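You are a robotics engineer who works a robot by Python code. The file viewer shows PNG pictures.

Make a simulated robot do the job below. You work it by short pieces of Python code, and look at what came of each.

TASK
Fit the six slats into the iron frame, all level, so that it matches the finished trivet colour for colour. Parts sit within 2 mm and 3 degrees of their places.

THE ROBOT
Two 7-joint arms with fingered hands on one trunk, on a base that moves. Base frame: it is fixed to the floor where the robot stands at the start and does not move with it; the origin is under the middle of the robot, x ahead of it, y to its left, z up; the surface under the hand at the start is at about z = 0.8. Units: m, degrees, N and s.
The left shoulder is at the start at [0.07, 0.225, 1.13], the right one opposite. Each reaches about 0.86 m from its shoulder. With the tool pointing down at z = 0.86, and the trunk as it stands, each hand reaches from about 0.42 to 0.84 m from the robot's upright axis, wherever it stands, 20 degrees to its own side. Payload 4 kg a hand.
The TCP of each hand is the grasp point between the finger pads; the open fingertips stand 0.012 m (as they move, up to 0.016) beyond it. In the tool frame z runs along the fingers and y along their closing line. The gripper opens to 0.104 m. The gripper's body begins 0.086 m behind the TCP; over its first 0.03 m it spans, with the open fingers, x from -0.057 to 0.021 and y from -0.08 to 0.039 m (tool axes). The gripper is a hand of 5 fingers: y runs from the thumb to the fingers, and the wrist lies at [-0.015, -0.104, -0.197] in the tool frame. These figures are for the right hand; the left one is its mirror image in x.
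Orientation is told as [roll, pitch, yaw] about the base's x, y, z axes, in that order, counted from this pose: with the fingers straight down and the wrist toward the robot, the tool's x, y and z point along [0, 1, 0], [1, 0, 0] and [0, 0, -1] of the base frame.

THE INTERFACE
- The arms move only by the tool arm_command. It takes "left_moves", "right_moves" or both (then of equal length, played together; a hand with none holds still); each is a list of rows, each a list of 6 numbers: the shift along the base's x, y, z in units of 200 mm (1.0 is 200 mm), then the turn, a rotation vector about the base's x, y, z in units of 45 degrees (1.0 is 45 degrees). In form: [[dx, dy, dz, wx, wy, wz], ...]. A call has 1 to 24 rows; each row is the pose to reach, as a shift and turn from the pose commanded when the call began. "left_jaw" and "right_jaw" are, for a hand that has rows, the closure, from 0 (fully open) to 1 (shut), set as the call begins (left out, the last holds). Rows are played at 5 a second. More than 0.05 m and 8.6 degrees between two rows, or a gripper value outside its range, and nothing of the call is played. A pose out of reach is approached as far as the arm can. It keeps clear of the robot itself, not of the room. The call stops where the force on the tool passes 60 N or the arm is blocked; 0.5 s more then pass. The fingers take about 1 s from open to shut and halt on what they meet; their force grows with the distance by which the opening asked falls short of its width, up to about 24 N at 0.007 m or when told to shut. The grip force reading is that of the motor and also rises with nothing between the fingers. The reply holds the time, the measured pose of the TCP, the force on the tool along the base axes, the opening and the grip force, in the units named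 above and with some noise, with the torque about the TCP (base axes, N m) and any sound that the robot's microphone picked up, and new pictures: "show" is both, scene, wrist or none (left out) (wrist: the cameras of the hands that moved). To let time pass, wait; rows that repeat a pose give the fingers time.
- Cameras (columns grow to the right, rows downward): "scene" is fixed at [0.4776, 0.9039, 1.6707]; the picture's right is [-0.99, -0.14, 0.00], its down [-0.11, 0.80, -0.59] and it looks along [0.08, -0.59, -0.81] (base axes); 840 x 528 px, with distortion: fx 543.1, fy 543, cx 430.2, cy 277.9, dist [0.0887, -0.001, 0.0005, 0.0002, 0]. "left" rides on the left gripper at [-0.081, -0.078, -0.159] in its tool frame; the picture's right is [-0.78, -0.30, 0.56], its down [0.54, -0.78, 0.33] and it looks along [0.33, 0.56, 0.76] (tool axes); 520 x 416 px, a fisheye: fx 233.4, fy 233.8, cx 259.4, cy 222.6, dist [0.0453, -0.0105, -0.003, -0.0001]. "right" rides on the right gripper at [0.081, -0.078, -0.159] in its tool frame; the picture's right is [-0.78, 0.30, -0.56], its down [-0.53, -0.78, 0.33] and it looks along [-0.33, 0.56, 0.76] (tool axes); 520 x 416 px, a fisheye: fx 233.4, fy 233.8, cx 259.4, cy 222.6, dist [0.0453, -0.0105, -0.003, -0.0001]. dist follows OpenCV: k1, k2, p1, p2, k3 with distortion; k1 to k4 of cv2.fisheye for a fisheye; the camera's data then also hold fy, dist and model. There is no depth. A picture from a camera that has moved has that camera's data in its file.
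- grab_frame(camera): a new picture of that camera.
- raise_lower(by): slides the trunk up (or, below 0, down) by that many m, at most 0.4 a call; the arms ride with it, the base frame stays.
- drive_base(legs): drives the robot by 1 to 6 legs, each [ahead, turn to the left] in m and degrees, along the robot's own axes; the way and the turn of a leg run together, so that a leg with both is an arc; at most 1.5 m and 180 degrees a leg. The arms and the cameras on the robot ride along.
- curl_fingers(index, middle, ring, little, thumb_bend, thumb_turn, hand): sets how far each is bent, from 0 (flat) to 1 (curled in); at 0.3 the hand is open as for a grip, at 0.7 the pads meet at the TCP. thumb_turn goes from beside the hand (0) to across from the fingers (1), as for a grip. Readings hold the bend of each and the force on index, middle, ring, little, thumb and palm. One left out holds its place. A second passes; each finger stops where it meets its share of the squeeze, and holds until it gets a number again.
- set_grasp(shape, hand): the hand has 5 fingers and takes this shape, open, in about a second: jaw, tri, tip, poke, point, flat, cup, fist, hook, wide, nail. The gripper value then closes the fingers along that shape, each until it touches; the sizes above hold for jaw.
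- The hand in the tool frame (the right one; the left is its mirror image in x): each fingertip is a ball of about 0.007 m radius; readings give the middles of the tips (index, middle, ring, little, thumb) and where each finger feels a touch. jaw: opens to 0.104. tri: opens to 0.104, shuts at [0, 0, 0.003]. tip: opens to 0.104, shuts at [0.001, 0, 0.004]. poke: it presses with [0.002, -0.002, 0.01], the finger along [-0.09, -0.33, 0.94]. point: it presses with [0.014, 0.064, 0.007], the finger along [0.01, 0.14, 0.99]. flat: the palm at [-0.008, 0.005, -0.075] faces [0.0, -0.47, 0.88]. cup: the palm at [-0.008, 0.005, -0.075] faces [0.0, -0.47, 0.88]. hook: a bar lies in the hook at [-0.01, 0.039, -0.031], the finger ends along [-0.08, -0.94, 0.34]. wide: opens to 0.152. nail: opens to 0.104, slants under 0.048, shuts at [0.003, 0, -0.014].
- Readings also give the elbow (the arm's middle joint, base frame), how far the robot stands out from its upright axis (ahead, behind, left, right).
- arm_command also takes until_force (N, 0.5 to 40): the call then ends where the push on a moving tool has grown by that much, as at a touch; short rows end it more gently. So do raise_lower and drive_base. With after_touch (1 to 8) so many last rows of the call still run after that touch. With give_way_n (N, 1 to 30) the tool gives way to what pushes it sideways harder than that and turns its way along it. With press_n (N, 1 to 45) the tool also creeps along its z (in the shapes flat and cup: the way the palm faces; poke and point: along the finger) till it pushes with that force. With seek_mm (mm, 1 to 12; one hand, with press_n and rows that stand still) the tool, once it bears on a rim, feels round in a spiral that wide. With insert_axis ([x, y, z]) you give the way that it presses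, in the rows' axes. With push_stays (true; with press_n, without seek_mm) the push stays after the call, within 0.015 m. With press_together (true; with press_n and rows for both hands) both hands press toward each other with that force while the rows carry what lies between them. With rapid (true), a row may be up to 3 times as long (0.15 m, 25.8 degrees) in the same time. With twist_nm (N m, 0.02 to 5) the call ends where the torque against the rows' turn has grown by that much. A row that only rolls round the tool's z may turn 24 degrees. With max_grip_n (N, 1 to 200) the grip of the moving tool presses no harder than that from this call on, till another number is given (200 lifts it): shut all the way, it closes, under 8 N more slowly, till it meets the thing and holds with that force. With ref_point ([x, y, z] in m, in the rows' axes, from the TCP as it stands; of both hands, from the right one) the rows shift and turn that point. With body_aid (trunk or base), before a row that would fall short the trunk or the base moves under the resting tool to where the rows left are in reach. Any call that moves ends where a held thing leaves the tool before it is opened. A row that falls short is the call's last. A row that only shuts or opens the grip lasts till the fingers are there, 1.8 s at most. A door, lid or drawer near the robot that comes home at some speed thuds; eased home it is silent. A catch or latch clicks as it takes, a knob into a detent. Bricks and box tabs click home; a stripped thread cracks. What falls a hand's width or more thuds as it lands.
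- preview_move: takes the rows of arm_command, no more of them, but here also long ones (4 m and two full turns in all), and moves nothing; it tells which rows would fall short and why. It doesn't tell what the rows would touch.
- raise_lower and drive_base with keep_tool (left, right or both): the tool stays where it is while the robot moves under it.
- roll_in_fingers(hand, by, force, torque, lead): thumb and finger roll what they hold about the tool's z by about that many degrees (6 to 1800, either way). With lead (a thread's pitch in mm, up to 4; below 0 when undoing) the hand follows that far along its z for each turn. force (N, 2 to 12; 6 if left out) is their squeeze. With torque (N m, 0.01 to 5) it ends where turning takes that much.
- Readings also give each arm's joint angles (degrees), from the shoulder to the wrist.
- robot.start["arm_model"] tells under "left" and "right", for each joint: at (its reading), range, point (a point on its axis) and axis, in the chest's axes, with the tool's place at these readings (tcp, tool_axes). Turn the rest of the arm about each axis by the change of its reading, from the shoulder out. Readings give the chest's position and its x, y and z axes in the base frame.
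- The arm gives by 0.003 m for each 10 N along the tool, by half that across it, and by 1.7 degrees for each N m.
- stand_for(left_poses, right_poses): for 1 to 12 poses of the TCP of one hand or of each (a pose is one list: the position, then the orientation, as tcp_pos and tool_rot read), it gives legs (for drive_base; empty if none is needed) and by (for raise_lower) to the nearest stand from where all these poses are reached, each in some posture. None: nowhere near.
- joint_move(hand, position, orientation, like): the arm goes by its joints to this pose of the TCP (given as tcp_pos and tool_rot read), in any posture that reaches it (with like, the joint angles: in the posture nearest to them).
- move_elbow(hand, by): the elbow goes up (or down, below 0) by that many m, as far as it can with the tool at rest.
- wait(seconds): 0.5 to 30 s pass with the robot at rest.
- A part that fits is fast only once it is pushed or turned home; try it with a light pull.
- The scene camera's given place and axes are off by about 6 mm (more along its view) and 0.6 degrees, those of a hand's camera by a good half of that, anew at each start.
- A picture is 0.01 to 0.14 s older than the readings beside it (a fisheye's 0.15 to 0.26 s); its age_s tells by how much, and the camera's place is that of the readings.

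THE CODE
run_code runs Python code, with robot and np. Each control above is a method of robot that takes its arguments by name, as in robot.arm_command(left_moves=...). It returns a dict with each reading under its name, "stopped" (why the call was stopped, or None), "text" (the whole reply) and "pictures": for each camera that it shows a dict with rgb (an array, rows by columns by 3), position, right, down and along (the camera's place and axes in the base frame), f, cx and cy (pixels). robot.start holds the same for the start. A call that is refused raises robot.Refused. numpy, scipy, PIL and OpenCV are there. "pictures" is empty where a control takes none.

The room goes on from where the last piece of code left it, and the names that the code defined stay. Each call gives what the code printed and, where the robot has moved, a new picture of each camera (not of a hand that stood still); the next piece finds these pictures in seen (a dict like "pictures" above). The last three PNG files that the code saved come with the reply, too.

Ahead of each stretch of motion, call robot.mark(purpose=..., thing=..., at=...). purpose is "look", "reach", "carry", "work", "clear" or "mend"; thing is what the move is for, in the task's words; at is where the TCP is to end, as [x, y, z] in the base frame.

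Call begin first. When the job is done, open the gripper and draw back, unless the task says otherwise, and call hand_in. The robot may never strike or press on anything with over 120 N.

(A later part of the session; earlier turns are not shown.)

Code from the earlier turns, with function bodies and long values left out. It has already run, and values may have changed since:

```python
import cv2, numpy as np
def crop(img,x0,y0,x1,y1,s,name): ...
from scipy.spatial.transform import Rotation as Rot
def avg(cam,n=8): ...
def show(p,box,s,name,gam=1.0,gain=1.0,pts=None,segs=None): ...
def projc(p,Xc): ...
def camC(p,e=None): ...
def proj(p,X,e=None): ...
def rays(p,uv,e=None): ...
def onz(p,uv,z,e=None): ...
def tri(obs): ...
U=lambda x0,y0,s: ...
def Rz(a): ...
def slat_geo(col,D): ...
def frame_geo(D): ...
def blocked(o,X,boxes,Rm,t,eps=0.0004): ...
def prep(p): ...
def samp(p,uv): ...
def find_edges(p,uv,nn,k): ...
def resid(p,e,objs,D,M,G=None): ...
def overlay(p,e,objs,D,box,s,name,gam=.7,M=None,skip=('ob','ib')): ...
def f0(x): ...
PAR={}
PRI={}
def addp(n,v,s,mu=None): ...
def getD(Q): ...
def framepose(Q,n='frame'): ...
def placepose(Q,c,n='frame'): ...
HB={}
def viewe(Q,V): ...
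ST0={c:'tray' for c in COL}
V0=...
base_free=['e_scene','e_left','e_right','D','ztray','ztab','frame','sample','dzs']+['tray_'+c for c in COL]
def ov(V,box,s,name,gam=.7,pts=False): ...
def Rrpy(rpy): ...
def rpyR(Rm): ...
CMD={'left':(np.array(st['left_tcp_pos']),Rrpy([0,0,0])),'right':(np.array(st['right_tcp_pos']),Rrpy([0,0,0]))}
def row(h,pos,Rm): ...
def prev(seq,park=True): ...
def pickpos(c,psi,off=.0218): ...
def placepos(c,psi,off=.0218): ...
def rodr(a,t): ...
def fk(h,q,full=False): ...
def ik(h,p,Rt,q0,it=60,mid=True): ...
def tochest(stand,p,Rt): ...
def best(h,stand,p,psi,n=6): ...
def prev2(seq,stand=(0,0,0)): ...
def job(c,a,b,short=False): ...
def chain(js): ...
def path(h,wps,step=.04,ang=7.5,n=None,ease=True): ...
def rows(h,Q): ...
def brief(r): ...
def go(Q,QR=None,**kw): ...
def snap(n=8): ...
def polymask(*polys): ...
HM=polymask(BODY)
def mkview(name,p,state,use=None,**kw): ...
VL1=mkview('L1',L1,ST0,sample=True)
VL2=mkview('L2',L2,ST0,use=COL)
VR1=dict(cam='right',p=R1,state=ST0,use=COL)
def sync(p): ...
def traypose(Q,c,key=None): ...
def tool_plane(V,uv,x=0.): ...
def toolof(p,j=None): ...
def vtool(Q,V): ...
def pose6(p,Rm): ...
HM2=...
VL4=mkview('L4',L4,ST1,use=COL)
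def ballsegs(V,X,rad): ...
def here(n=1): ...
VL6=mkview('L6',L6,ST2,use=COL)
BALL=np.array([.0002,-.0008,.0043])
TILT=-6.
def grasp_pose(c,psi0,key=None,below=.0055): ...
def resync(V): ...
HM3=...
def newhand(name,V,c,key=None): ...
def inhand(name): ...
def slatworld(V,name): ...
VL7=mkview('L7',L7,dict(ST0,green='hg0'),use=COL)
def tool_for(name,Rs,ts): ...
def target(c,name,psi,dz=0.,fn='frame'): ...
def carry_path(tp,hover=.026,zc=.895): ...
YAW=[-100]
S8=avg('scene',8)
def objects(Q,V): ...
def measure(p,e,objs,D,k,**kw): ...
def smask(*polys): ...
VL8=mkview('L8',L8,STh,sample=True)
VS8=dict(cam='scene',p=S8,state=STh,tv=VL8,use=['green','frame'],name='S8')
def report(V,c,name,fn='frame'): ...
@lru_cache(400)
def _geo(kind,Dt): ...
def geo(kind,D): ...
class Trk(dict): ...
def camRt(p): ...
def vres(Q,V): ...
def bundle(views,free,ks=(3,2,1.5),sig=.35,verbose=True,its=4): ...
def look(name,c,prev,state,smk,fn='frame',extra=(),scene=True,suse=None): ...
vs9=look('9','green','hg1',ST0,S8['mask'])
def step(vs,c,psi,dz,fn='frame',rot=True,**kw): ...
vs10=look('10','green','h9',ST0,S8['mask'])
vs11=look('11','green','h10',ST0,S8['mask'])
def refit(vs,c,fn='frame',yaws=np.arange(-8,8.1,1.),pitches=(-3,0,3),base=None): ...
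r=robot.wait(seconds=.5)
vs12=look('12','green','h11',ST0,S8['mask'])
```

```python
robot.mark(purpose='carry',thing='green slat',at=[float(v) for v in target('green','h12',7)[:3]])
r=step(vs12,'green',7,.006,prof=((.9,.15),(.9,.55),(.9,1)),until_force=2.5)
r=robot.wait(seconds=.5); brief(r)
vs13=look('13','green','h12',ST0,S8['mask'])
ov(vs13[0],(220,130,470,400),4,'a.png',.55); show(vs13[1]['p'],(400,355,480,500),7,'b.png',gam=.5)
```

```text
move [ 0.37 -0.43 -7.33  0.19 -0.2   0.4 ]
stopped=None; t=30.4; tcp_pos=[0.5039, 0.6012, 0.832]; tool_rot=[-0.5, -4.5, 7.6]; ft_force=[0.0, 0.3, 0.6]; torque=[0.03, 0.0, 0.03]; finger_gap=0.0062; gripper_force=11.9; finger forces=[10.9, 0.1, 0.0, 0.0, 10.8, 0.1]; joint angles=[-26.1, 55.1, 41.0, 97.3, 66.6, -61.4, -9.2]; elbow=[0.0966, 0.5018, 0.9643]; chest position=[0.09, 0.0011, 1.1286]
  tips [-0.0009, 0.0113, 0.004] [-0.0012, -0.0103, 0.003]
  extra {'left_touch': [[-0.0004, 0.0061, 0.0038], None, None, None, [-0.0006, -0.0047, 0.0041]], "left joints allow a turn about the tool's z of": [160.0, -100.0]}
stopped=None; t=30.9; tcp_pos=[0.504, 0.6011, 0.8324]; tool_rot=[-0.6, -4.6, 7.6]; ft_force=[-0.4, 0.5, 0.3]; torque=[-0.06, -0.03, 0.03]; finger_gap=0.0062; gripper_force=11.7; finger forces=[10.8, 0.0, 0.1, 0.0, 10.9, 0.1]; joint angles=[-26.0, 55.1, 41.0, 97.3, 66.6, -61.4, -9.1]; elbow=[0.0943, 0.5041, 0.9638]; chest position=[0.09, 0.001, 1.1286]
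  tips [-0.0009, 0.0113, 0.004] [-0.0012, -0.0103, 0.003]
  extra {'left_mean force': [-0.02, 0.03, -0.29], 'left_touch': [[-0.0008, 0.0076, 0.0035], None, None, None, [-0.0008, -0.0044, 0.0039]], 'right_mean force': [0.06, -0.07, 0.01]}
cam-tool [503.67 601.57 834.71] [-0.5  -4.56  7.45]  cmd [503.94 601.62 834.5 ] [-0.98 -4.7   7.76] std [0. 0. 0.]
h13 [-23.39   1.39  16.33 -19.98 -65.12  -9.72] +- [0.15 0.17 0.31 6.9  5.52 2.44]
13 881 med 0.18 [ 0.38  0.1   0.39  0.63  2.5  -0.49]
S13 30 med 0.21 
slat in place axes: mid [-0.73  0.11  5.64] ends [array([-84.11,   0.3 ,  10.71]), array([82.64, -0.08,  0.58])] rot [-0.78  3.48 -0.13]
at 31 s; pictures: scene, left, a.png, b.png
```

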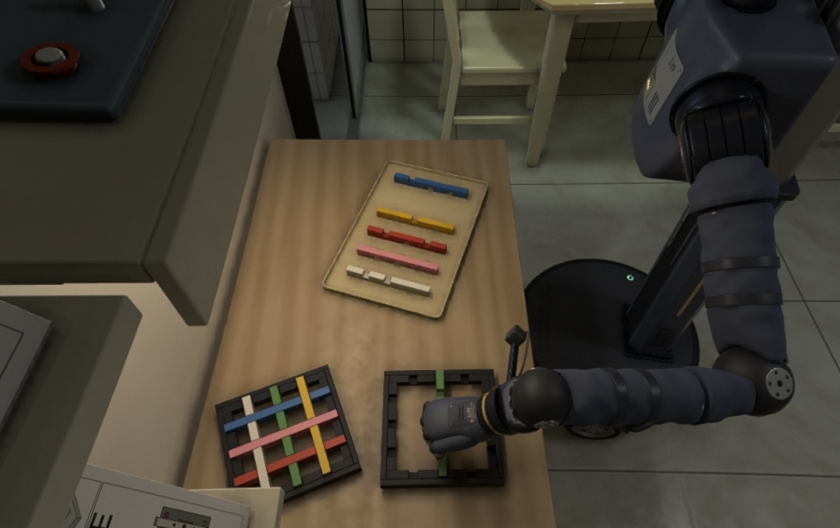

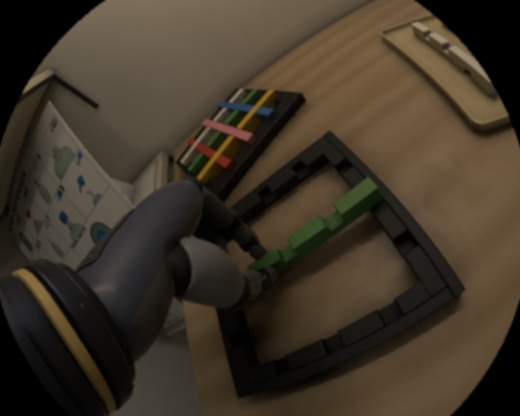

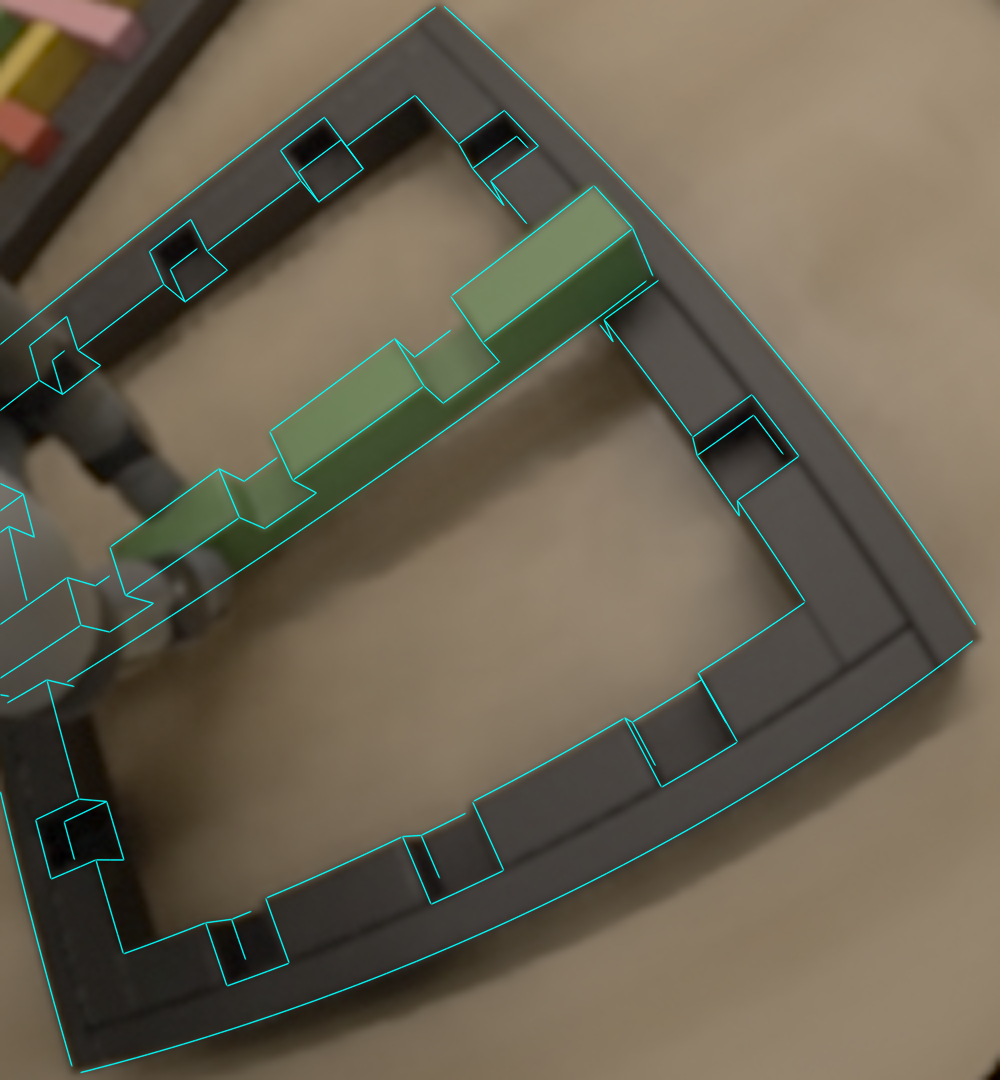

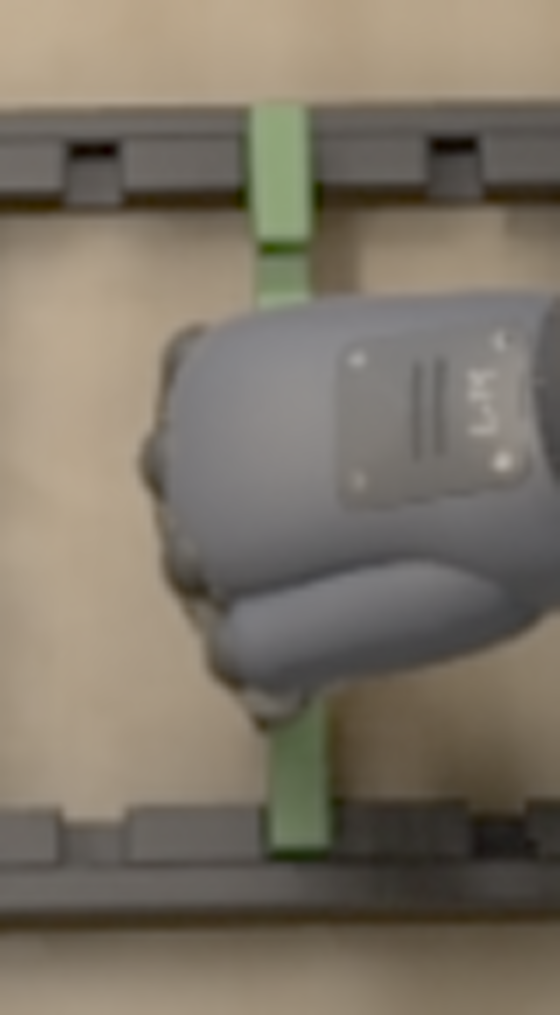

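```python
def along(V,c):
    Rs,ts=slatworld(V,V['state'][c]); a=Rs[:,0]*[1,1,0]; a/=np.linalg.norm(a); return a,np.cross([0,0,1],a)
def nudge(V,c,steps,**kw):
    a,b=along(V,c); c0=pose6(*CMD['left']); c0[5]=YAW[0]+(c0[5]-YAW[0]+180)%360-180
    return go(np.array([c0+np.r_[(a*s[0]+b*s[1]+np.array([0,0,s[2]]))/1000,0,0,(s[3] if len(s)>3 else 0)] for s in steps]),**kw)
resync(vs13[0])
r=nudge(vs13[0],'green',[(.9,0,0),(.9,0,-1.5),(.8,0,-3.2),(.7,0,-4.8)],until_force=4)
r=robot.wait(seconds=.5); brief(r)
vs14=look('14','green','h13',ST0,S8['mask'])
refit(vs14,'green',yaws=[-1,0,1],pitches=(0,1,2,3,4),base='h13')
ov(vs14[0],(220,130,470,400),4,'a.png',.55); show(vs14[1]['p'],(400,355,480,500),7,'b.png',gam=.5)
```

```text
stopped=None; t=32.2; tcp_pos=[0.5043, 0.6035, 0.8293]; tool_rot=[-0.5, -4.6, 7.5]; ft_force=[0.1, -1.0, 0.0]; torque=[0.02, 0.01, 0.02]; finger_gap=0.0061; gripper_force=12.0; finger forces=[10.7, 0.0, 0.1, 0.0, 11.2, 0.1]; joint angles=[-25.8, 55.0, 40.3, 96.9, 66.5, -60.9, -9.5]; elbow=[0.0953, 0.5021, 0.9632]; chest position=[0.0899, 0.0008, 1.1286]
  tips [-0.0009, 0.0113, 0.004] [-0.0012, -0.0103, 0.003]
  extra {'left_touch': [[-0.0008, 0.007, 0.0037], None, None, None, [-0.0012, -0.0048, 0.0038]], "left joints allow a turn about the tool's z of": [160.0, -100.0]}
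stopped=None; t=32.7; tcp_pos=[0.5044, 0.6034, 0.8292]; tool_rot=[-0.5, -4.6, 7.6]; ft_force=[0.2, -0.8, -0.2]; torque=[-0.02, -0.05, 0.01]; finger_gap=0.0069; gripper_force=12.5; finger forces=[11.2, 0.1, 0.0, 0.1, 11.5, 0.1]; joint angles=[-25.8, 55.0, 40.3, 96.9, 66.5, -60.9, -9.4]; elbow=[0.0953, 0.5021, 0.9632]; chest position=[0.09, 0.0008, 1.1286]
  tips [-0.0009, 0.0113, 0.004] [-0.0012, -0.0103, 0.003]
  extra {'left_mean force': [-0.21, -0.9, -0.31], 'left_touch': [[-0.0012, 0.0066, 0.0039], None, None, None, [-0.0005, -0.0052, 0.003]], 'right_mean force': [0.35, 0.06, -0.26]}
cam-tool [504.82 602.41 829.76] [-0.5  -4.53  7.49]  cmd [503.67 601.7  829.13] [-0.63 -4.52  7.4 ] std [0. 0. 0.]
h14 [-22.28   0.55  16.99  25.08  52.93   4.95] +- [ 0.15  0.25  0.34 11.08  5.44  2.43]
14 865 med 0.2 [ 0.2   0.1  -0.53  1.07  2.9   0.03]
S14 28 med 0.13 
slat in place axes: mid [0.8  0.05 0.71] ends [array([-82.73,   0.26,   1.25]), array([84.33, -0.17,  0.17])] rot [ 0.54  0.37 -0.15]
(np.float64(169.31379976602148), 0, 4)
h14 [-22.68   0.81  17.52  25.84 -10.27   0.76] +- [ 0.17  0.25  0.33 11.33  5.62  2.5 ]
14 868 med 0.2 [ 0.17  0.13 -0.54  1.17  3.06 -0.03]
S14 28 med 0.14 
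slat in place axes: mid [ 0.38 -0.22  0.21] ends [array([-83.15,  -0.31,   0.23]), array([83.91, -0.13,  0.19])] rot [0.56 0.01 0.06]
at 33 s; pictures: scene, left, a.png, b.png
```

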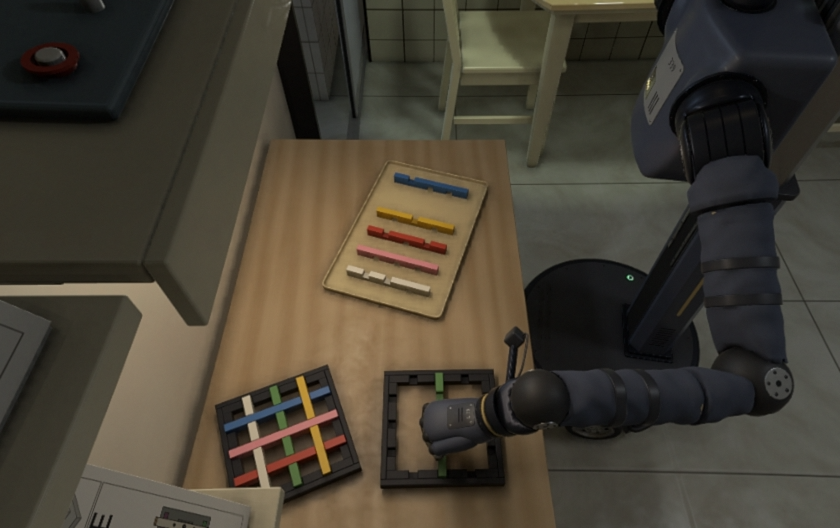

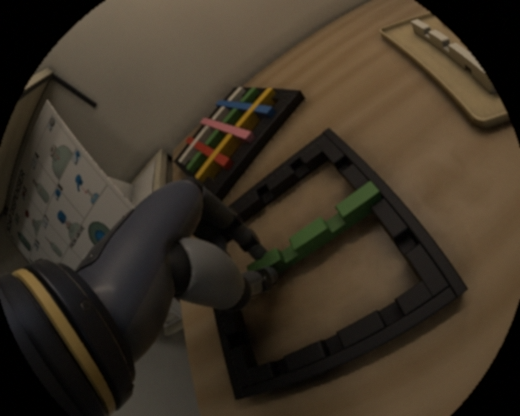

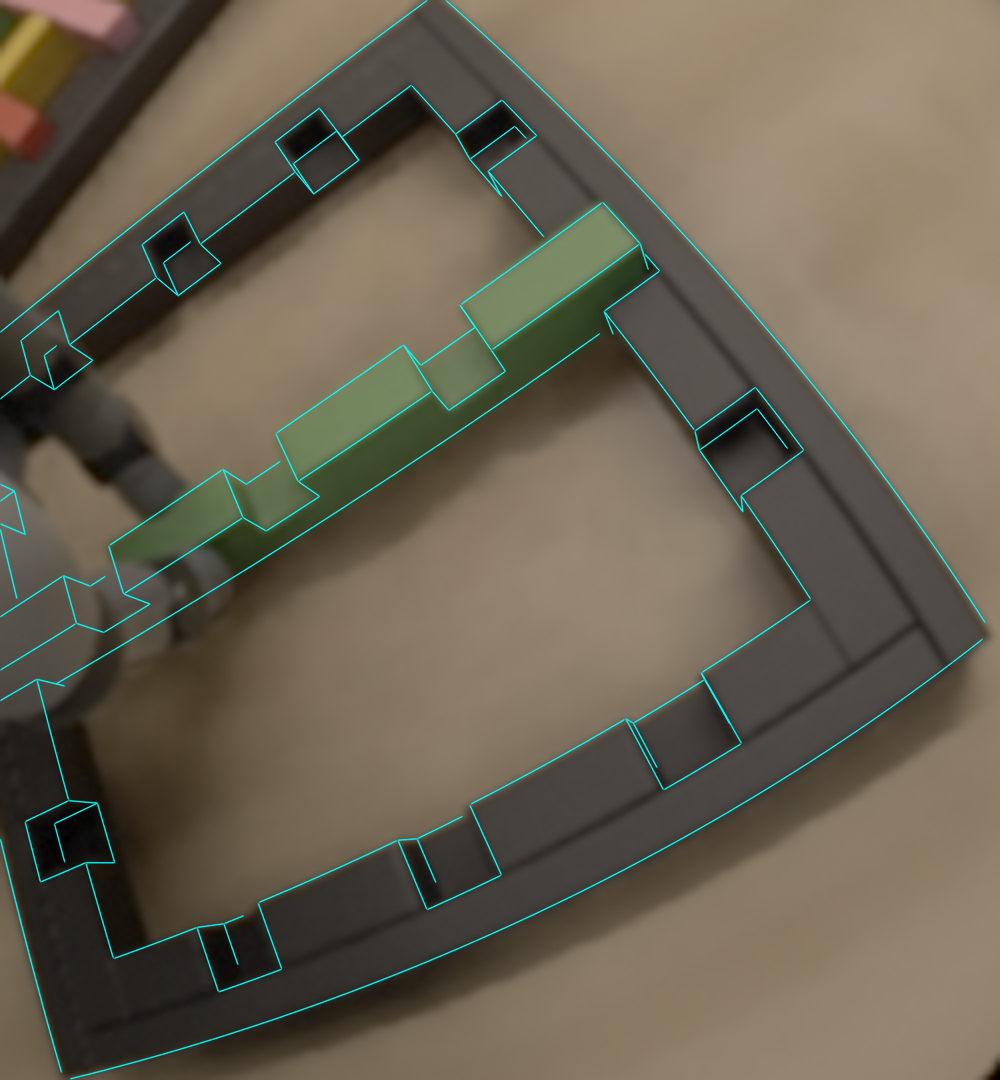

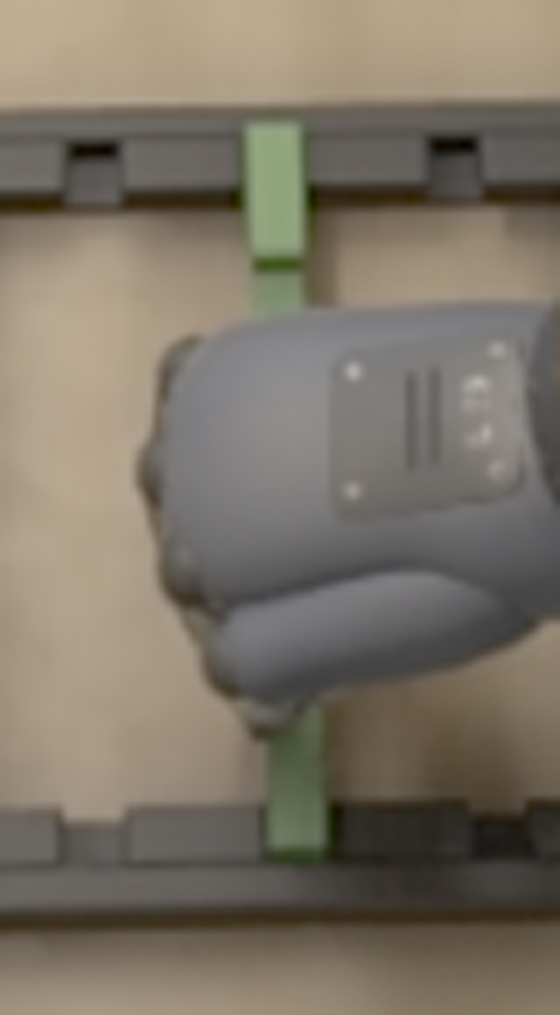

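```python
resync(vs14[0])
robot.mark(purpose='work',thing='green slat',at=[float(v) for v in CMD['left'][0]-[0,0,.001]])
r=nudge(vs14[0],'green',[(-.4,0,-1),(-.4,0,-2),(-.4,0,-3)],until_force=3)
def syncr(r):
    CMD['left']=(np.array(r['left_tcp_pos']),Rrpy(r['left_tool_rot']))
if r['stopped']: syncr(r)
robot.mark(purpose='clear',thing='green slat',at=[float(v) for v in CMD['left'][0]+[0,0,.04]])
r=go(here(1),left_jaw=1-.026/.104)
L15=snap(); L15['mask']=HM2|HM; L15['close']=True
STg=dict(ST0,green='placed'); addp('pl_green',np.zeros(6),[.001,.001,.002,.02,.02,.02])
V15=mkview('15',L15,STg,use=['frame','green']); S15=avg('scene',8); S15['mask']=S8['mask']
VS15=dict(cam='scene',p=S15,state=STg,use=['green'],name='S15')
bundle([V15,VS15],['j15','pl_green'],ks=(3,2,1.5,1.2))
ov(V15,(220,130,470,400),4,'a.png',.55)
```

```text
stopped=stopped in row 3 (left hand): the force on the tool changed by as much as was asked; the commanded pose now lies on the row's line, as far along as the tool got; t=34.0; tcp_pos=[0.5058, 0.6032, 0.8273]; tool_rot=[-0.5, -4.6, 7.6]; ft_force=[0.2, -1.3, 1.3]; torque=[0.0, 0.02, 0.01]; finger_gap=0.007; gripper_force=11.6; finger forces=[11.4, 0.0, 0.0, 0.0, 11.6, 0.1]; joint angles=[-25.8, 54.9, 40.2, 96.8, 66.4, -60.7, -9.5]; elbow=[0.0953, 0.5008, 0.9621]; chest position=[0.0899, 0.0007, 1.1286]
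  tips [-0.0009, 0.0113, 0.004] [-0.0012, -0.0103, 0.003]
  extra {'left_touch': [[0.0, 0.0069, 0.0041], None, None, None, [0.0005, -0.0046, 0.0032]], "left joints allow a turn about the tool's z of": [160.0, -100.0], 'stopped in row 3 (left hand)': "the force on the tool changed by as much as was asked; the commanded pose now lies on the row's line, as far along as the tool got"}
stopped=None; t=35.5; tcp_pos=[0.5059, 0.6035, 0.827]; tool_rot=[-0.5, -4.6, 7.5]; ft_force=[-1.6, 1.0, -0.4]; torque=[0.01, -0.02, 0.01]; finger_gap=0.0244; gripper_force=0.1; finger forces=[0.0, 0.1, 0.1, 0.1, 0.0, 0.1]; joint angles=[-25.7, 54.9, 40.2, 96.7, 66.5, -60.7, -9.6]; elbow=[0.0953, 0.5008, 0.9621]; chest position=[0.09, 0.0009, 1.1286]
  tips [-0.0007, 0.0205, 0.0035] [0.0, -0.0203, 0.0027]
  extra {'left_mean force': [0.07, 0.0, 0.32], 'right_mean force': [-0.11, 0.25, 0.04], "left joints allow a turn about the tool's z of": [160.0, -100.0]}
cam-tool [505.82 603.53 827.05] [-0.58 -4.59  7.43]  cmd [505.8 603.2 827.3] [-0.5 -4.6  7.6] std [0. 0. 0.]
pl_green [  0.14  -0.19   0.05 -12.74  -6.17  -0.82] +- [ 0.17  0.26  0.35 10.04  5.8   2.98]
15 772 med 0.17 [ 0.44 -0.37 -2.24 -0.41  2.    0.03]
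S15 29 med 0.14
at 36 s; pictures: scene, left, a.png
```

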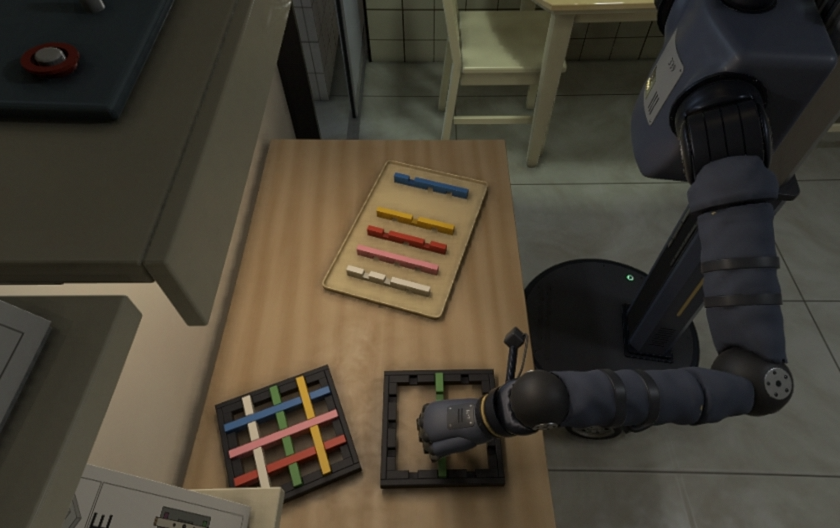

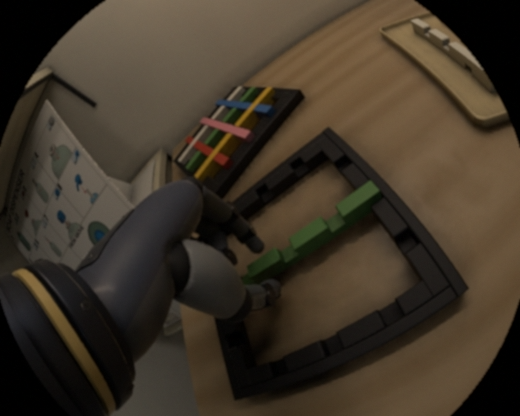

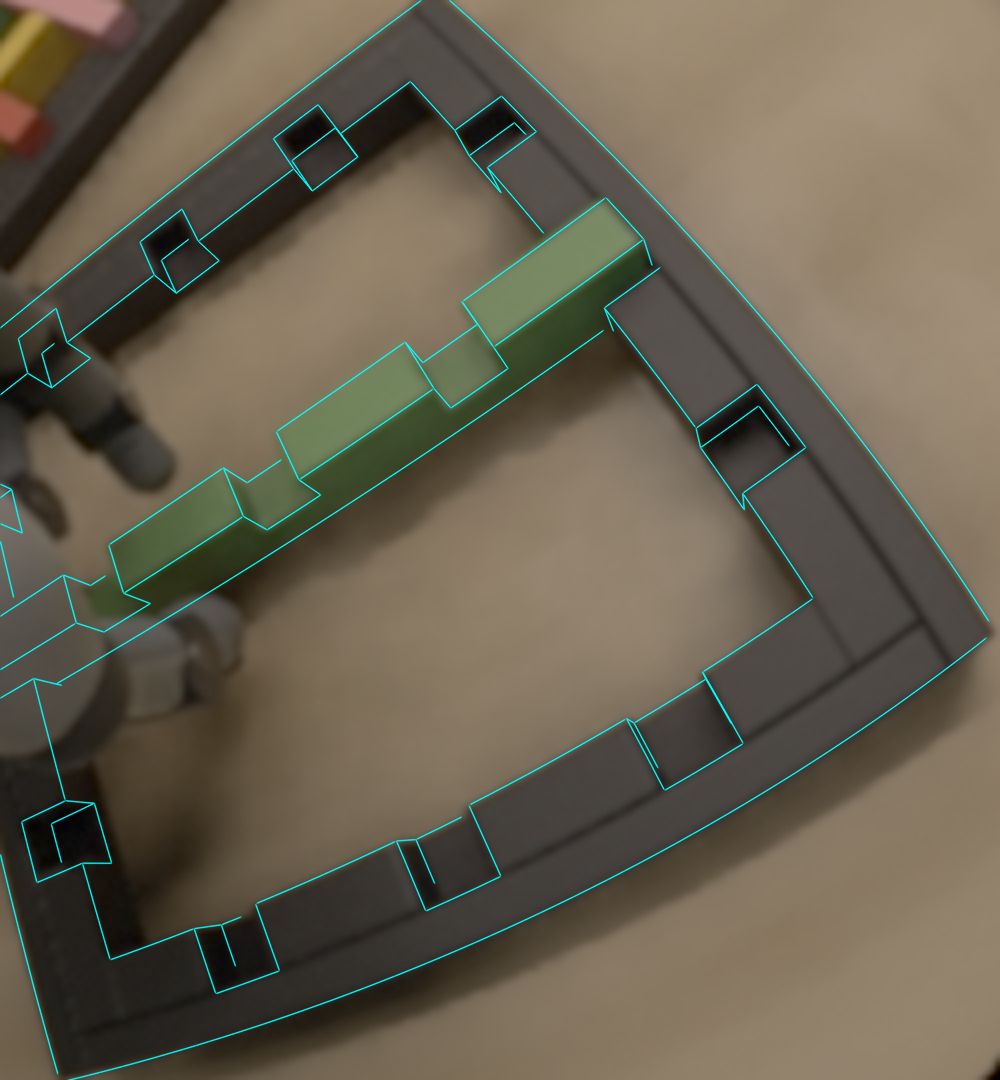

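```python
resync(V15); YAW[0]=7.5
def reach_path(gp,hover=.045,zc=.90,lift=.03):
    c=pose6(*CMD['left']); c[5]=YAW[0]+(c[5]-YAW[0]+180)%360-180
    h=gp+[0,0,hover,0,0,0]
    def mid(s,z): q=c+(h-c)*s; q[2]=z; return q
    return path('left',[c+[0,0,lift,0,0,0],mid(.12,zc-.012),mid(.5,zc),mid(.92,zc-.008),h],step=.04,ang=8.0)
def pv(Q):
    Q=np.array(Q); t=robot.preview_move(left_moves=rows('left',Q))['text']; print(len(Q),t.split('\n')[0][:260])
def nominal(c,psi):
    Ro,to=placepose(PAR,c); a=np.degrees(PAR['frame'][2]); p=a+90*round((psi-a)/90); Dd=getD(PAR); Rm=Rrpy([0,TILT,p])
    return np.r_[to+Rm[:,0]*Dd['P']/2+[0,0,Dd['H']-.0055]-Rm@BALL,0,TILT,p]
UP=np.array([0,0,.05,0,0,0])
def seq(js):
    s=[pose6(*CMD['left'])+UP]; s[0][5]=YAW[0]
    for c,a,b in js:
        g=grasp_pose(c,a); n=nominal(c,b)
        for q in (g+UP,g,n+UP,n):
            if abs(q[5]-s[-1][5])>140: s.append((q+s[-1])/2+UP*.3)
            s.append(q)
    return s
for js in ([('red',81,100)],[('red',-99,-80)],[('red',81,100),('white',81,10),('blue',81,-80)],[('red',-99,-80),('white',81,10)],[('red',81,100),('white',81,10),('blue',-99,100)]):
    print(js)
    try: pv(seq(js))
    except robot.Refused as e: print(e)
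for a in(81,-99):
    Q=reach_path(grasp_pose('red',a)); pv(Q)
```

```text
[('red', 81, 100)]
5 every row is in reach
[('red', -99, -80)]
5 left hand would fall short: row 5 (row 5: the arm is stretched; short by 0.013 m and 0.0 degrees; the last pose is in reach with the trunk moved by -0.05 m; with body_aid the robot looks for a place from which the rows are in reach)
[('red', 81, 100), ('white', 81, 10), ('blue', 81, -80)]
14 every row is in reach
[('red', -99, -80), ('white', 81, 10)]
10 left hand would fall short: row 5 (row 5: the arm is stretched; short by 0.013 m and 0.0 degrees; another posture of the arm reaches the last pose; with body_aid the robot looks for a place from which the rows are in reach)
[('red', 81, 100), ('white', 81, 10), ('blue', -99, 100)]
14 every row is in reach
13 every row is in reach
16 every row is in reach
at 36 s; pictures: scene
```

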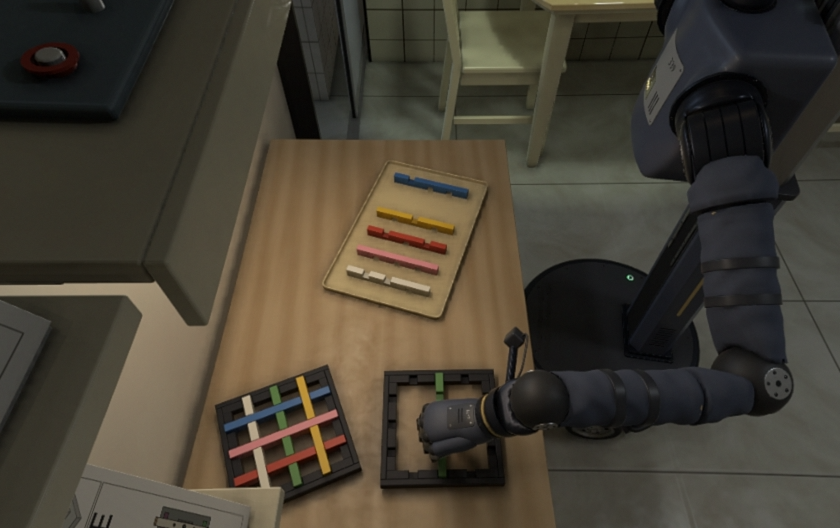

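```python
gp=grasp_pose('red',81); Q=reach_path(gp,hover=.026)
Q=np.r_[[pose6(*CMD['left'])+[0,0,.012,0,0,0]],Q]; Q[1,2]+=.004; print(Q[:4]); print(Q[-3:])
robot.mark(purpose='reach',thing='red slat',at=[float(v) for v in gp[:3]])
r=go(Q[:2]) if False else None
r=go(Q); YAW[0]=Q[-1,5]
r=robot.wait(seconds=.5); brief(r)
def traylook(name,c,state,key=None):
    p=snap(); p['mask']=HM|HM2; p['close']=True
    V=mkview(name,p,state,use=[k for k in state if state[k]!='placed'])
    k='t'+name; addp(k,PAR[key or 'tray_'+c],[.005,.005,.05]); V['state'][c]='t:'+k
    old=PAR[k].copy(); bundle([V],['j'+name,k],ks=(5,3,2,1.5)); print('shift',np.round((PAR[k]-old)*[1000,1000,57.3],2))
    return V,k
V16,k16=traylook('16','red',STg)
ov(V16,(200,110,480,400),4,'a.png',.55)
```

```text
[[ 0.5047  0.6018  0.8403 -0.6587 -4.5125  7.4037]
 [ 0.5047  0.6018  0.8556 -0.6587 -4.5125  7.4037]
 [ 0.5107  0.5803  0.8794 -0.6221 -4.5951 11.5049]
 [ 0.5206  0.5444  0.8898 -0.5613 -4.7325 18.328 ]]
[[ 0.6037  0.246   0.8922 -0.055  -5.8758 75.1024]
 [ 0.6107  0.2208  0.8654 -0.0123 -5.9722 79.8892]
 [ 0.6128  0.2136  0.8518  0.     -6.     81.2687]]
stopped=None; t=39.4; tcp_pos=[0.6119, 0.2153, 0.8518]; tool_rot=[0.0, -6.5, 81.4]; ft_force=[-0.4, -0.8, -0.4]; torque=[0.02, 0.0, -0.01]; finger_gap=0.0245; gripper_force=0.0; finger forces=[0.0, 0.1, 0.1, 0.0, 0.0, 0.0]; joint angles=[91.7, 27.9, -109.0, 98.2, 68.4, -110.3, 151.1]; elbow=[0.4613, 0.3628, 1.1326]; chest position=[0.0897, 0.0004, 1.1309]
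  tips [-0.0007, 0.0205, 0.0035] [0.0, -0.0203, 0.0027]
  extra {"left joints allow a turn about the tool's z of": [120.0, -30.0]}
stopped=None; t=39.9; tcp_pos=[0.6124, 0.2152, 0.8515]; tool_rot=[-0.1, -6.5, 81.7]; ft_force=[-0.3, 0.0, 0.5]; torque=[0.03, -0.01, 0.03]; finger_gap=0.0245; gripper_force=0.2; finger forces=[0.0, 0.1, 0.0, 0.0, 0.1, 0.0]; joint angles=[91.5, 27.8, -108.8, 97.9, 68.5, -110.5, 151.3]; elbow=[0.4598, 0.3624, 1.1338]; chest position=[0.0898, 0.0003, 1.1309]
  tips [-0.0007, 0.0205, 0.0035] [0.0, -0.0203, 0.0027]
  extra {'left_mean force': [-0.29, 0.11, 0.07], 'right_mean force': [-0.48, -0.13, 0.1]}
cam-tool [612.34 214.79 853.18] [ 0.06 -6.46 81.54]  cmd [612.76 213.58 851.79] [ 0.   -6.   81.27] std [0. 0. 0.]
t16 [ 633.81  209.9  -148.53] +- [0.19 0.1  1.92]
16 644 med 0.14 [0.66 0.38 0.92 3.96 1.72 5.32]
shift [-0.23 -0.06  0.22]
at 40 s; pictures: scene, left, a.png
```

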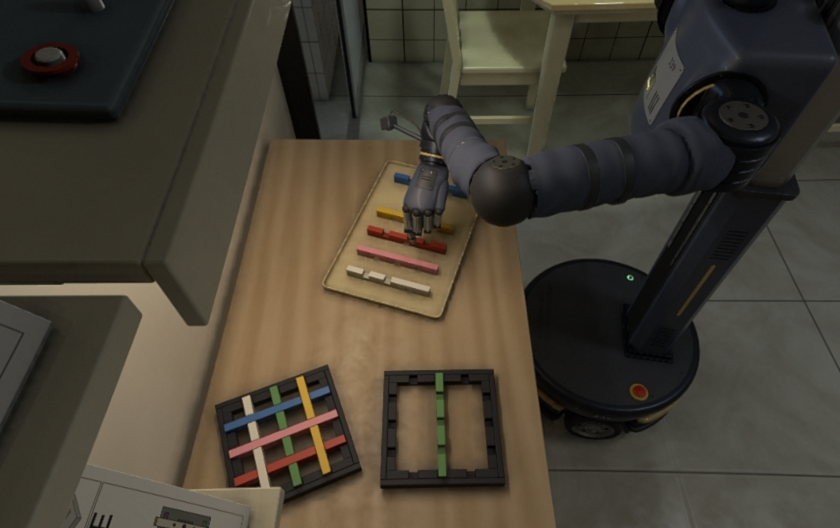

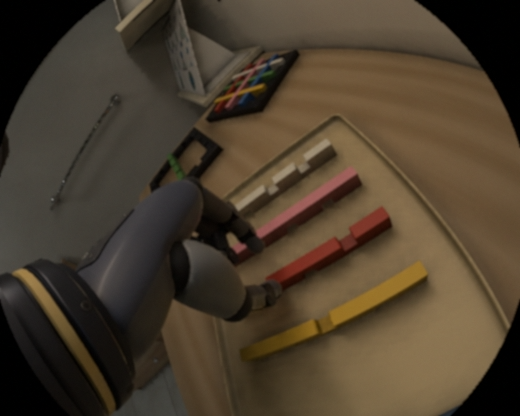

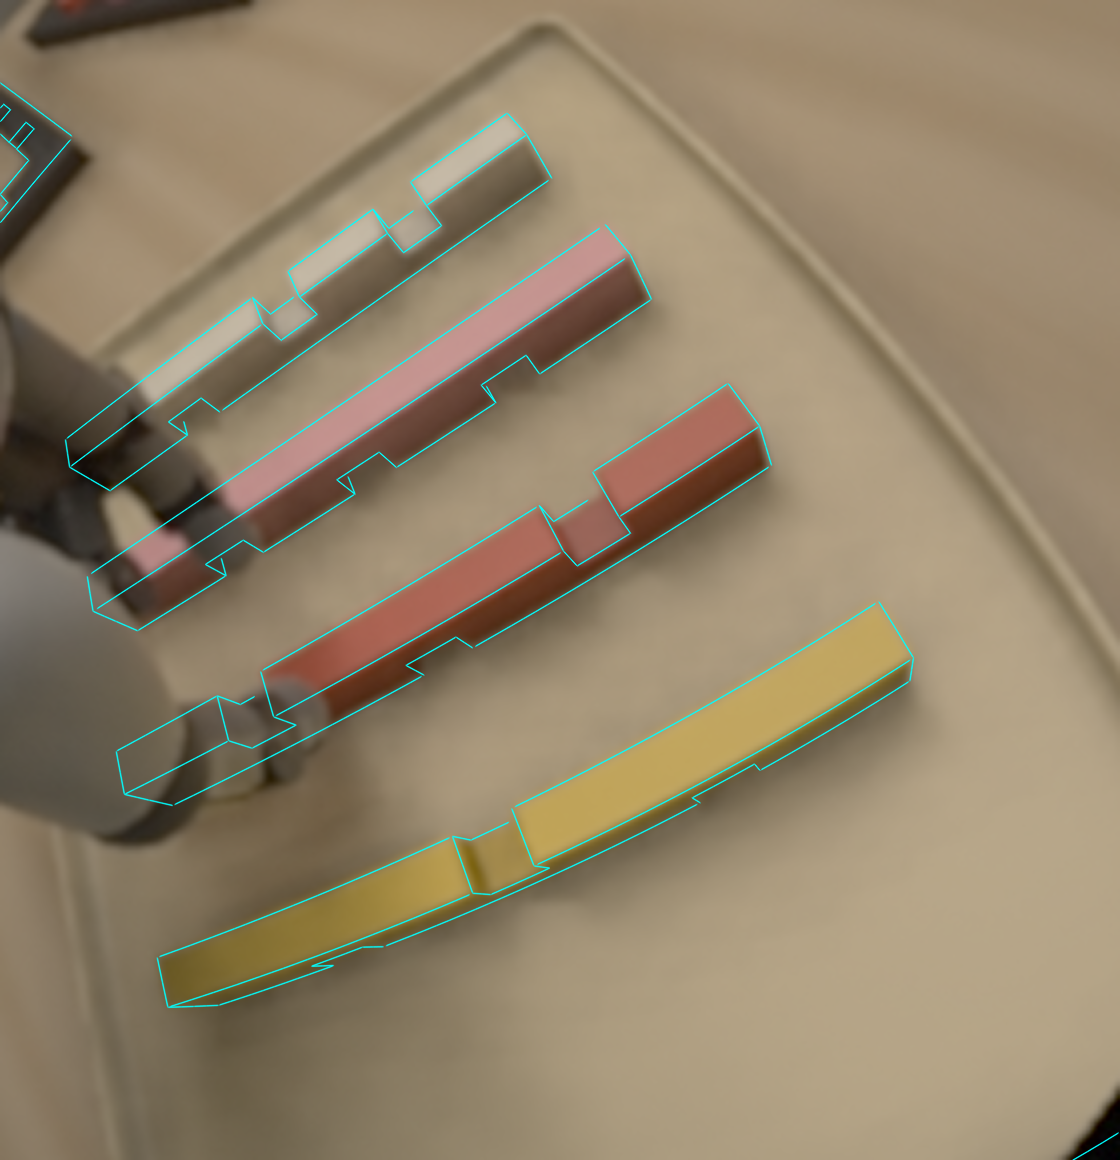

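```python
VA=V0+[VL1,VR1,VL2,VL4,VL6,VL7,VL8,VS8]+vs9+vs12+[V15,VS15,V16]
FREE=base_free+['jL1','jL2','jL4','jL6','jL7','jL8','g2','g3','hg0','hg1','j9','h9','j12','h12','j15','pl_green','j16','t16']
for n in FREE:
    if n.startswith('j'): PRI[n]=(np.zeros(6),np.array([.001]*3+[.0025]*3)*(1.5 if n=='jL1' else 1))
JS=[.001]*3+[.0025]*3
bundle(VA,FREE,ks=(1.5,1.2),verbose=['e_left','e_scene','D','ztab','ztray','frame','dzs','pl_green'])
TILT=-4.
def descend_grasp(V,k,c,psi):
    resync(V); gp=grasp_pose(c,psi,k); cc=pose6(*CMD['left']); print('move',np.round((gp-cc)*[1000,1000,1000,1,1,1],2))
    return go(np.array([cc+(gp-cc)*[s,s,z,s,s,s] for s,z in((1,.35),(1,.7),(1,1))]),until_force=3)
r=descend_grasp(V16,k16,'red',81)
```

```text
e_scene [  0.96   1.52   4.61  -8.01 -10.17 -19.77] +- [1.66 1.27 1.4  1.14 1.67 1.31]
e_left [-1.15  0.71  3.39 -1.44  2.89 -2.77] +- [0.51 0.43 0.55 0.78 0.67 1.17]
D [167.1   11.99  18.83  43.76  13.14  93.02  71.75  84.84  14.13  14.56   3.82] +- [0.26 0.03 0.07 0.07 0.08 0.14 0.11 0.14 0.08 0.09 0.16]
ztray [808.45] +- [0.76]
ztab [807.] +- [0.78]
frame [509.58 579.06 180.22] +- [0.5  0.47 1.43]
dzs [1.09] +- [0.17]
pl_green [ -0.02  -0.12  -0.02 -11.61  -5.19  -0.57] +- [ 0.17  0.27  0.38 10.13  5.84  3.03]
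Traceback (most recent call last):
  File "code40", line 7, in <module>
    bundle(VA,FREE,ks=(1.5,1.2),verbose=['e_left','e_scene','D','ztab','ztray','frame','dzs','pl_green'])
    ~~~~~~^^^^^^^^^^^^^^^^^^^^^^^^^^^^^^^^^^^^^^^^^^^^^^^^^^^^^^^^^^^^^^^^^^^^^^^^^^^^^^^^^^^^^^^^^^^^^^^
  File "code29", line 37, in bundle
    if verbose is True or V in views[-2:]:
                          ^^^^^^^^^^^^^^^
ValueError: The truth value of an array with more than one element is ambiguous. Use a.any() or a.all()
at 40 s; pictures: none, as the robot has not moved
```

```python
TILT=-4.
def descend_grasp(V,k,c,psi):
    resync(V); gp=grasp_pose(c,psi,k); cc=pose6(*CMD['left']); print('move',np.round((gp-cc)*[1000,1000,1000,1,1,1],2))
    return go(np.array([cc+(gp-cc)*[s,s,z,s,s,s] for s,z in((1,.35),(1,.7),(1,1))]),until_force=3)
r=descend_grasp(V16,k16,'red',81)
```

```text
move [ -0.59  -1.84 -26.24  -0.09   2.46   0.31]
stopped=None; t=41.4; tcp_pos=[0.6126, 0.2129, 0.8242]; tool_rot=[0.2, -4.1, 81.7]; ft_force=[-0.6, -1.2, 0.6]; torque=[0.02, -0.02, -0.03]; finger_gap=0.0245; gripper_force=0.1; finger forces=[0.1, 0.1, 0.0, 0.0, 0.0, 0.0]; joint angles=[91.4, 27.0, -113.3, 96.4, 69.7, -103.9, 152.5]; elbow=[0.46, 0.3617, 1.1327]; chest position=[0.0886, -0.0002, 1.1338]
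  tips [-0.0007, 0.0205, 0.0035] [0.0, -0.0203, 0.0027]
  extra {"left joints allow a turn about the tool's z of": [120.0, -30.0]}
at 41 s; pictures: scene, left
```

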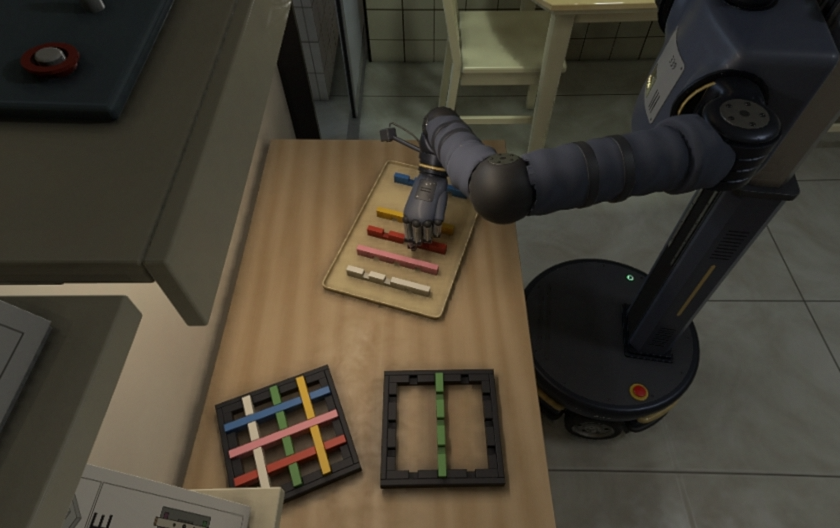

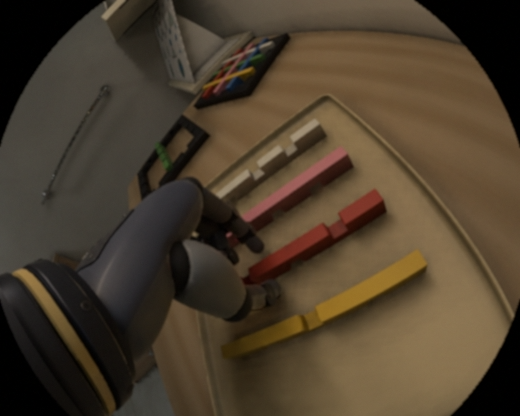

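```python
def pinch(name,c,key,state,psi_place):
    r=go(here(1),left_jaw=1.0,max_grip_n=12)
    p=snap(); p['mask']=HM3; p['close']=True
    s=dict(state); s[c]='h'+name
    V=mkview(name,p,s,use=[k for k in s if s[k]!='placed']); newhand('h'+name,V,c,key)
    bundle([V],['j'+name,'h'+name],ks=(4,3,2,1.5))
    Rs,ts=slatworld(V,'h'+name); print('slat',ts,Rot.from_matrix(Rs).as_euler('xyz',degrees=True),'tray',traypose(PAR,c,key)[1],np.degrees(PAR[key][2]))
    resync(V); tp=target(c,'h'+name,psi_place); print('place',tp)
    return V,tp
def carry_rows(tp,hover=.025,zc=.895):
    Q=carry_path(tp,hover,zc); c=pose6(*CMD['left']); c[5]=YAW[0]+(c[5]-YAW[0]+180)%360-180
    Q=np.r_[[c+[0,0,.010,0,0,0]],Q]; Q[1,2]+=.003; return Q
V17,tp=pinch('17','red',k16,STg,100)
ov(V17,(220,130,440,350),4,'a.png',.55)
Q=carry_rows(tp); pv(Q); print(Q)
```

```text
stopped=None; t=42.9; tcp_pos=[0.6128, 0.2129, 0.8246]; tool_rot=[0.1, -4.1, 81.7]; ft_force=[-0.3, 0.2, 0.4]; torque=[0.0, 0.01, 0.01]; finger_gap=0.0071; gripper_force=12.0; finger forces=[11.6, 0.0, 0.0, 0.1, 11.5, 0.0]; joint angles=[91.5, 27.1, -113.3, 96.4, 69.7, -103.9, 152.5]; elbow=[0.46, 0.3617, 1.1327]; chest position=[0.0886, -0.0002, 1.1338]
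  tips [-0.0012, 0.0096, 0.0038] [0.0006, -0.0121, 0.0019]
  extra {'left_mean force': [0.28, 0.0, 0.22], 'left_touch': [[-0.0009, 0.0048, 0.0039], None, None, None, [-0.0002, -0.0066, 0.0032]], 'right_mean force': [0.03, 0.1, 0.13], "left joints allow a turn about the tool's z of": [120.0, -30.0]}
cam-tool [613.51 212.65 824.94] [ 0.06 -4.01 81.59]  cmd [612.6  213.7  826.13] [ 0.   -4.   81.51] std [0. 0. 0.]
h17 [-20.49  -2.19  16.82   7.21   7.4   32.09] +- [ 0.25  0.4   0.94  6.31 15.85  7.29]
17 693 med 0.11 [-0.33 -0.69  0.39  0.8  -1.03 -1.36]
slat [0.6337 0.2097 0.8083] [ -0.3308   0.5328 -10.2456] tray [0.634  0.21   0.8085] -8.49247852277637
place [  0.4814   0.6186   0.8287  -0.4973  -4.4191 102.2536]
16 every row is in reach
[[  0.6136   0.2137   0.8352   0.0477  -4.1062  81.643 ]
 [  0.6136   0.2137   0.8487   0.0477  -4.1062  81.643 ]
 [  0.6081   0.2305   0.8716   0.0251  -4.1192  82.4989]
 [  0.5981   0.261    0.8828  -0.016   -4.1428  84.0534]
 [  0.5876   0.2931   0.8875  -0.0593  -4.1676  85.6884]
 [  0.5771   0.3254   0.8909  -0.1027  -4.1926  87.331 ]
 [  0.5665   0.3578   0.8933  -0.1462  -4.2176  88.978 ]
 [  0.556    0.3902   0.8947  -0.1899  -4.2426  90.6277]
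 [  0.5454   0.4226   0.895   -0.2335  -4.2677  92.2787]
 [  0.5348   0.4551   0.8945  -0.2772  -4.2927  93.9295]
 [  0.5242   0.4875   0.8932  -0.3208  -4.3178  95.5795]
 [  0.5136   0.5199   0.8911  -0.3644  -4.3428  97.2274]
 [  0.5031   0.5522   0.888   -0.4078  -4.3677  98.8713]
 [  0.4926   0.5843   0.8833  -0.4511  -4.3926 100.5068]
 [  0.4842   0.61     0.8639  -0.4857  -4.4125 101.8175]
 [  0.4814   0.6186   0.8537  -0.4973  -4.4191 102.2536]]
at 43 s; pictures: scene, left, a.png
```

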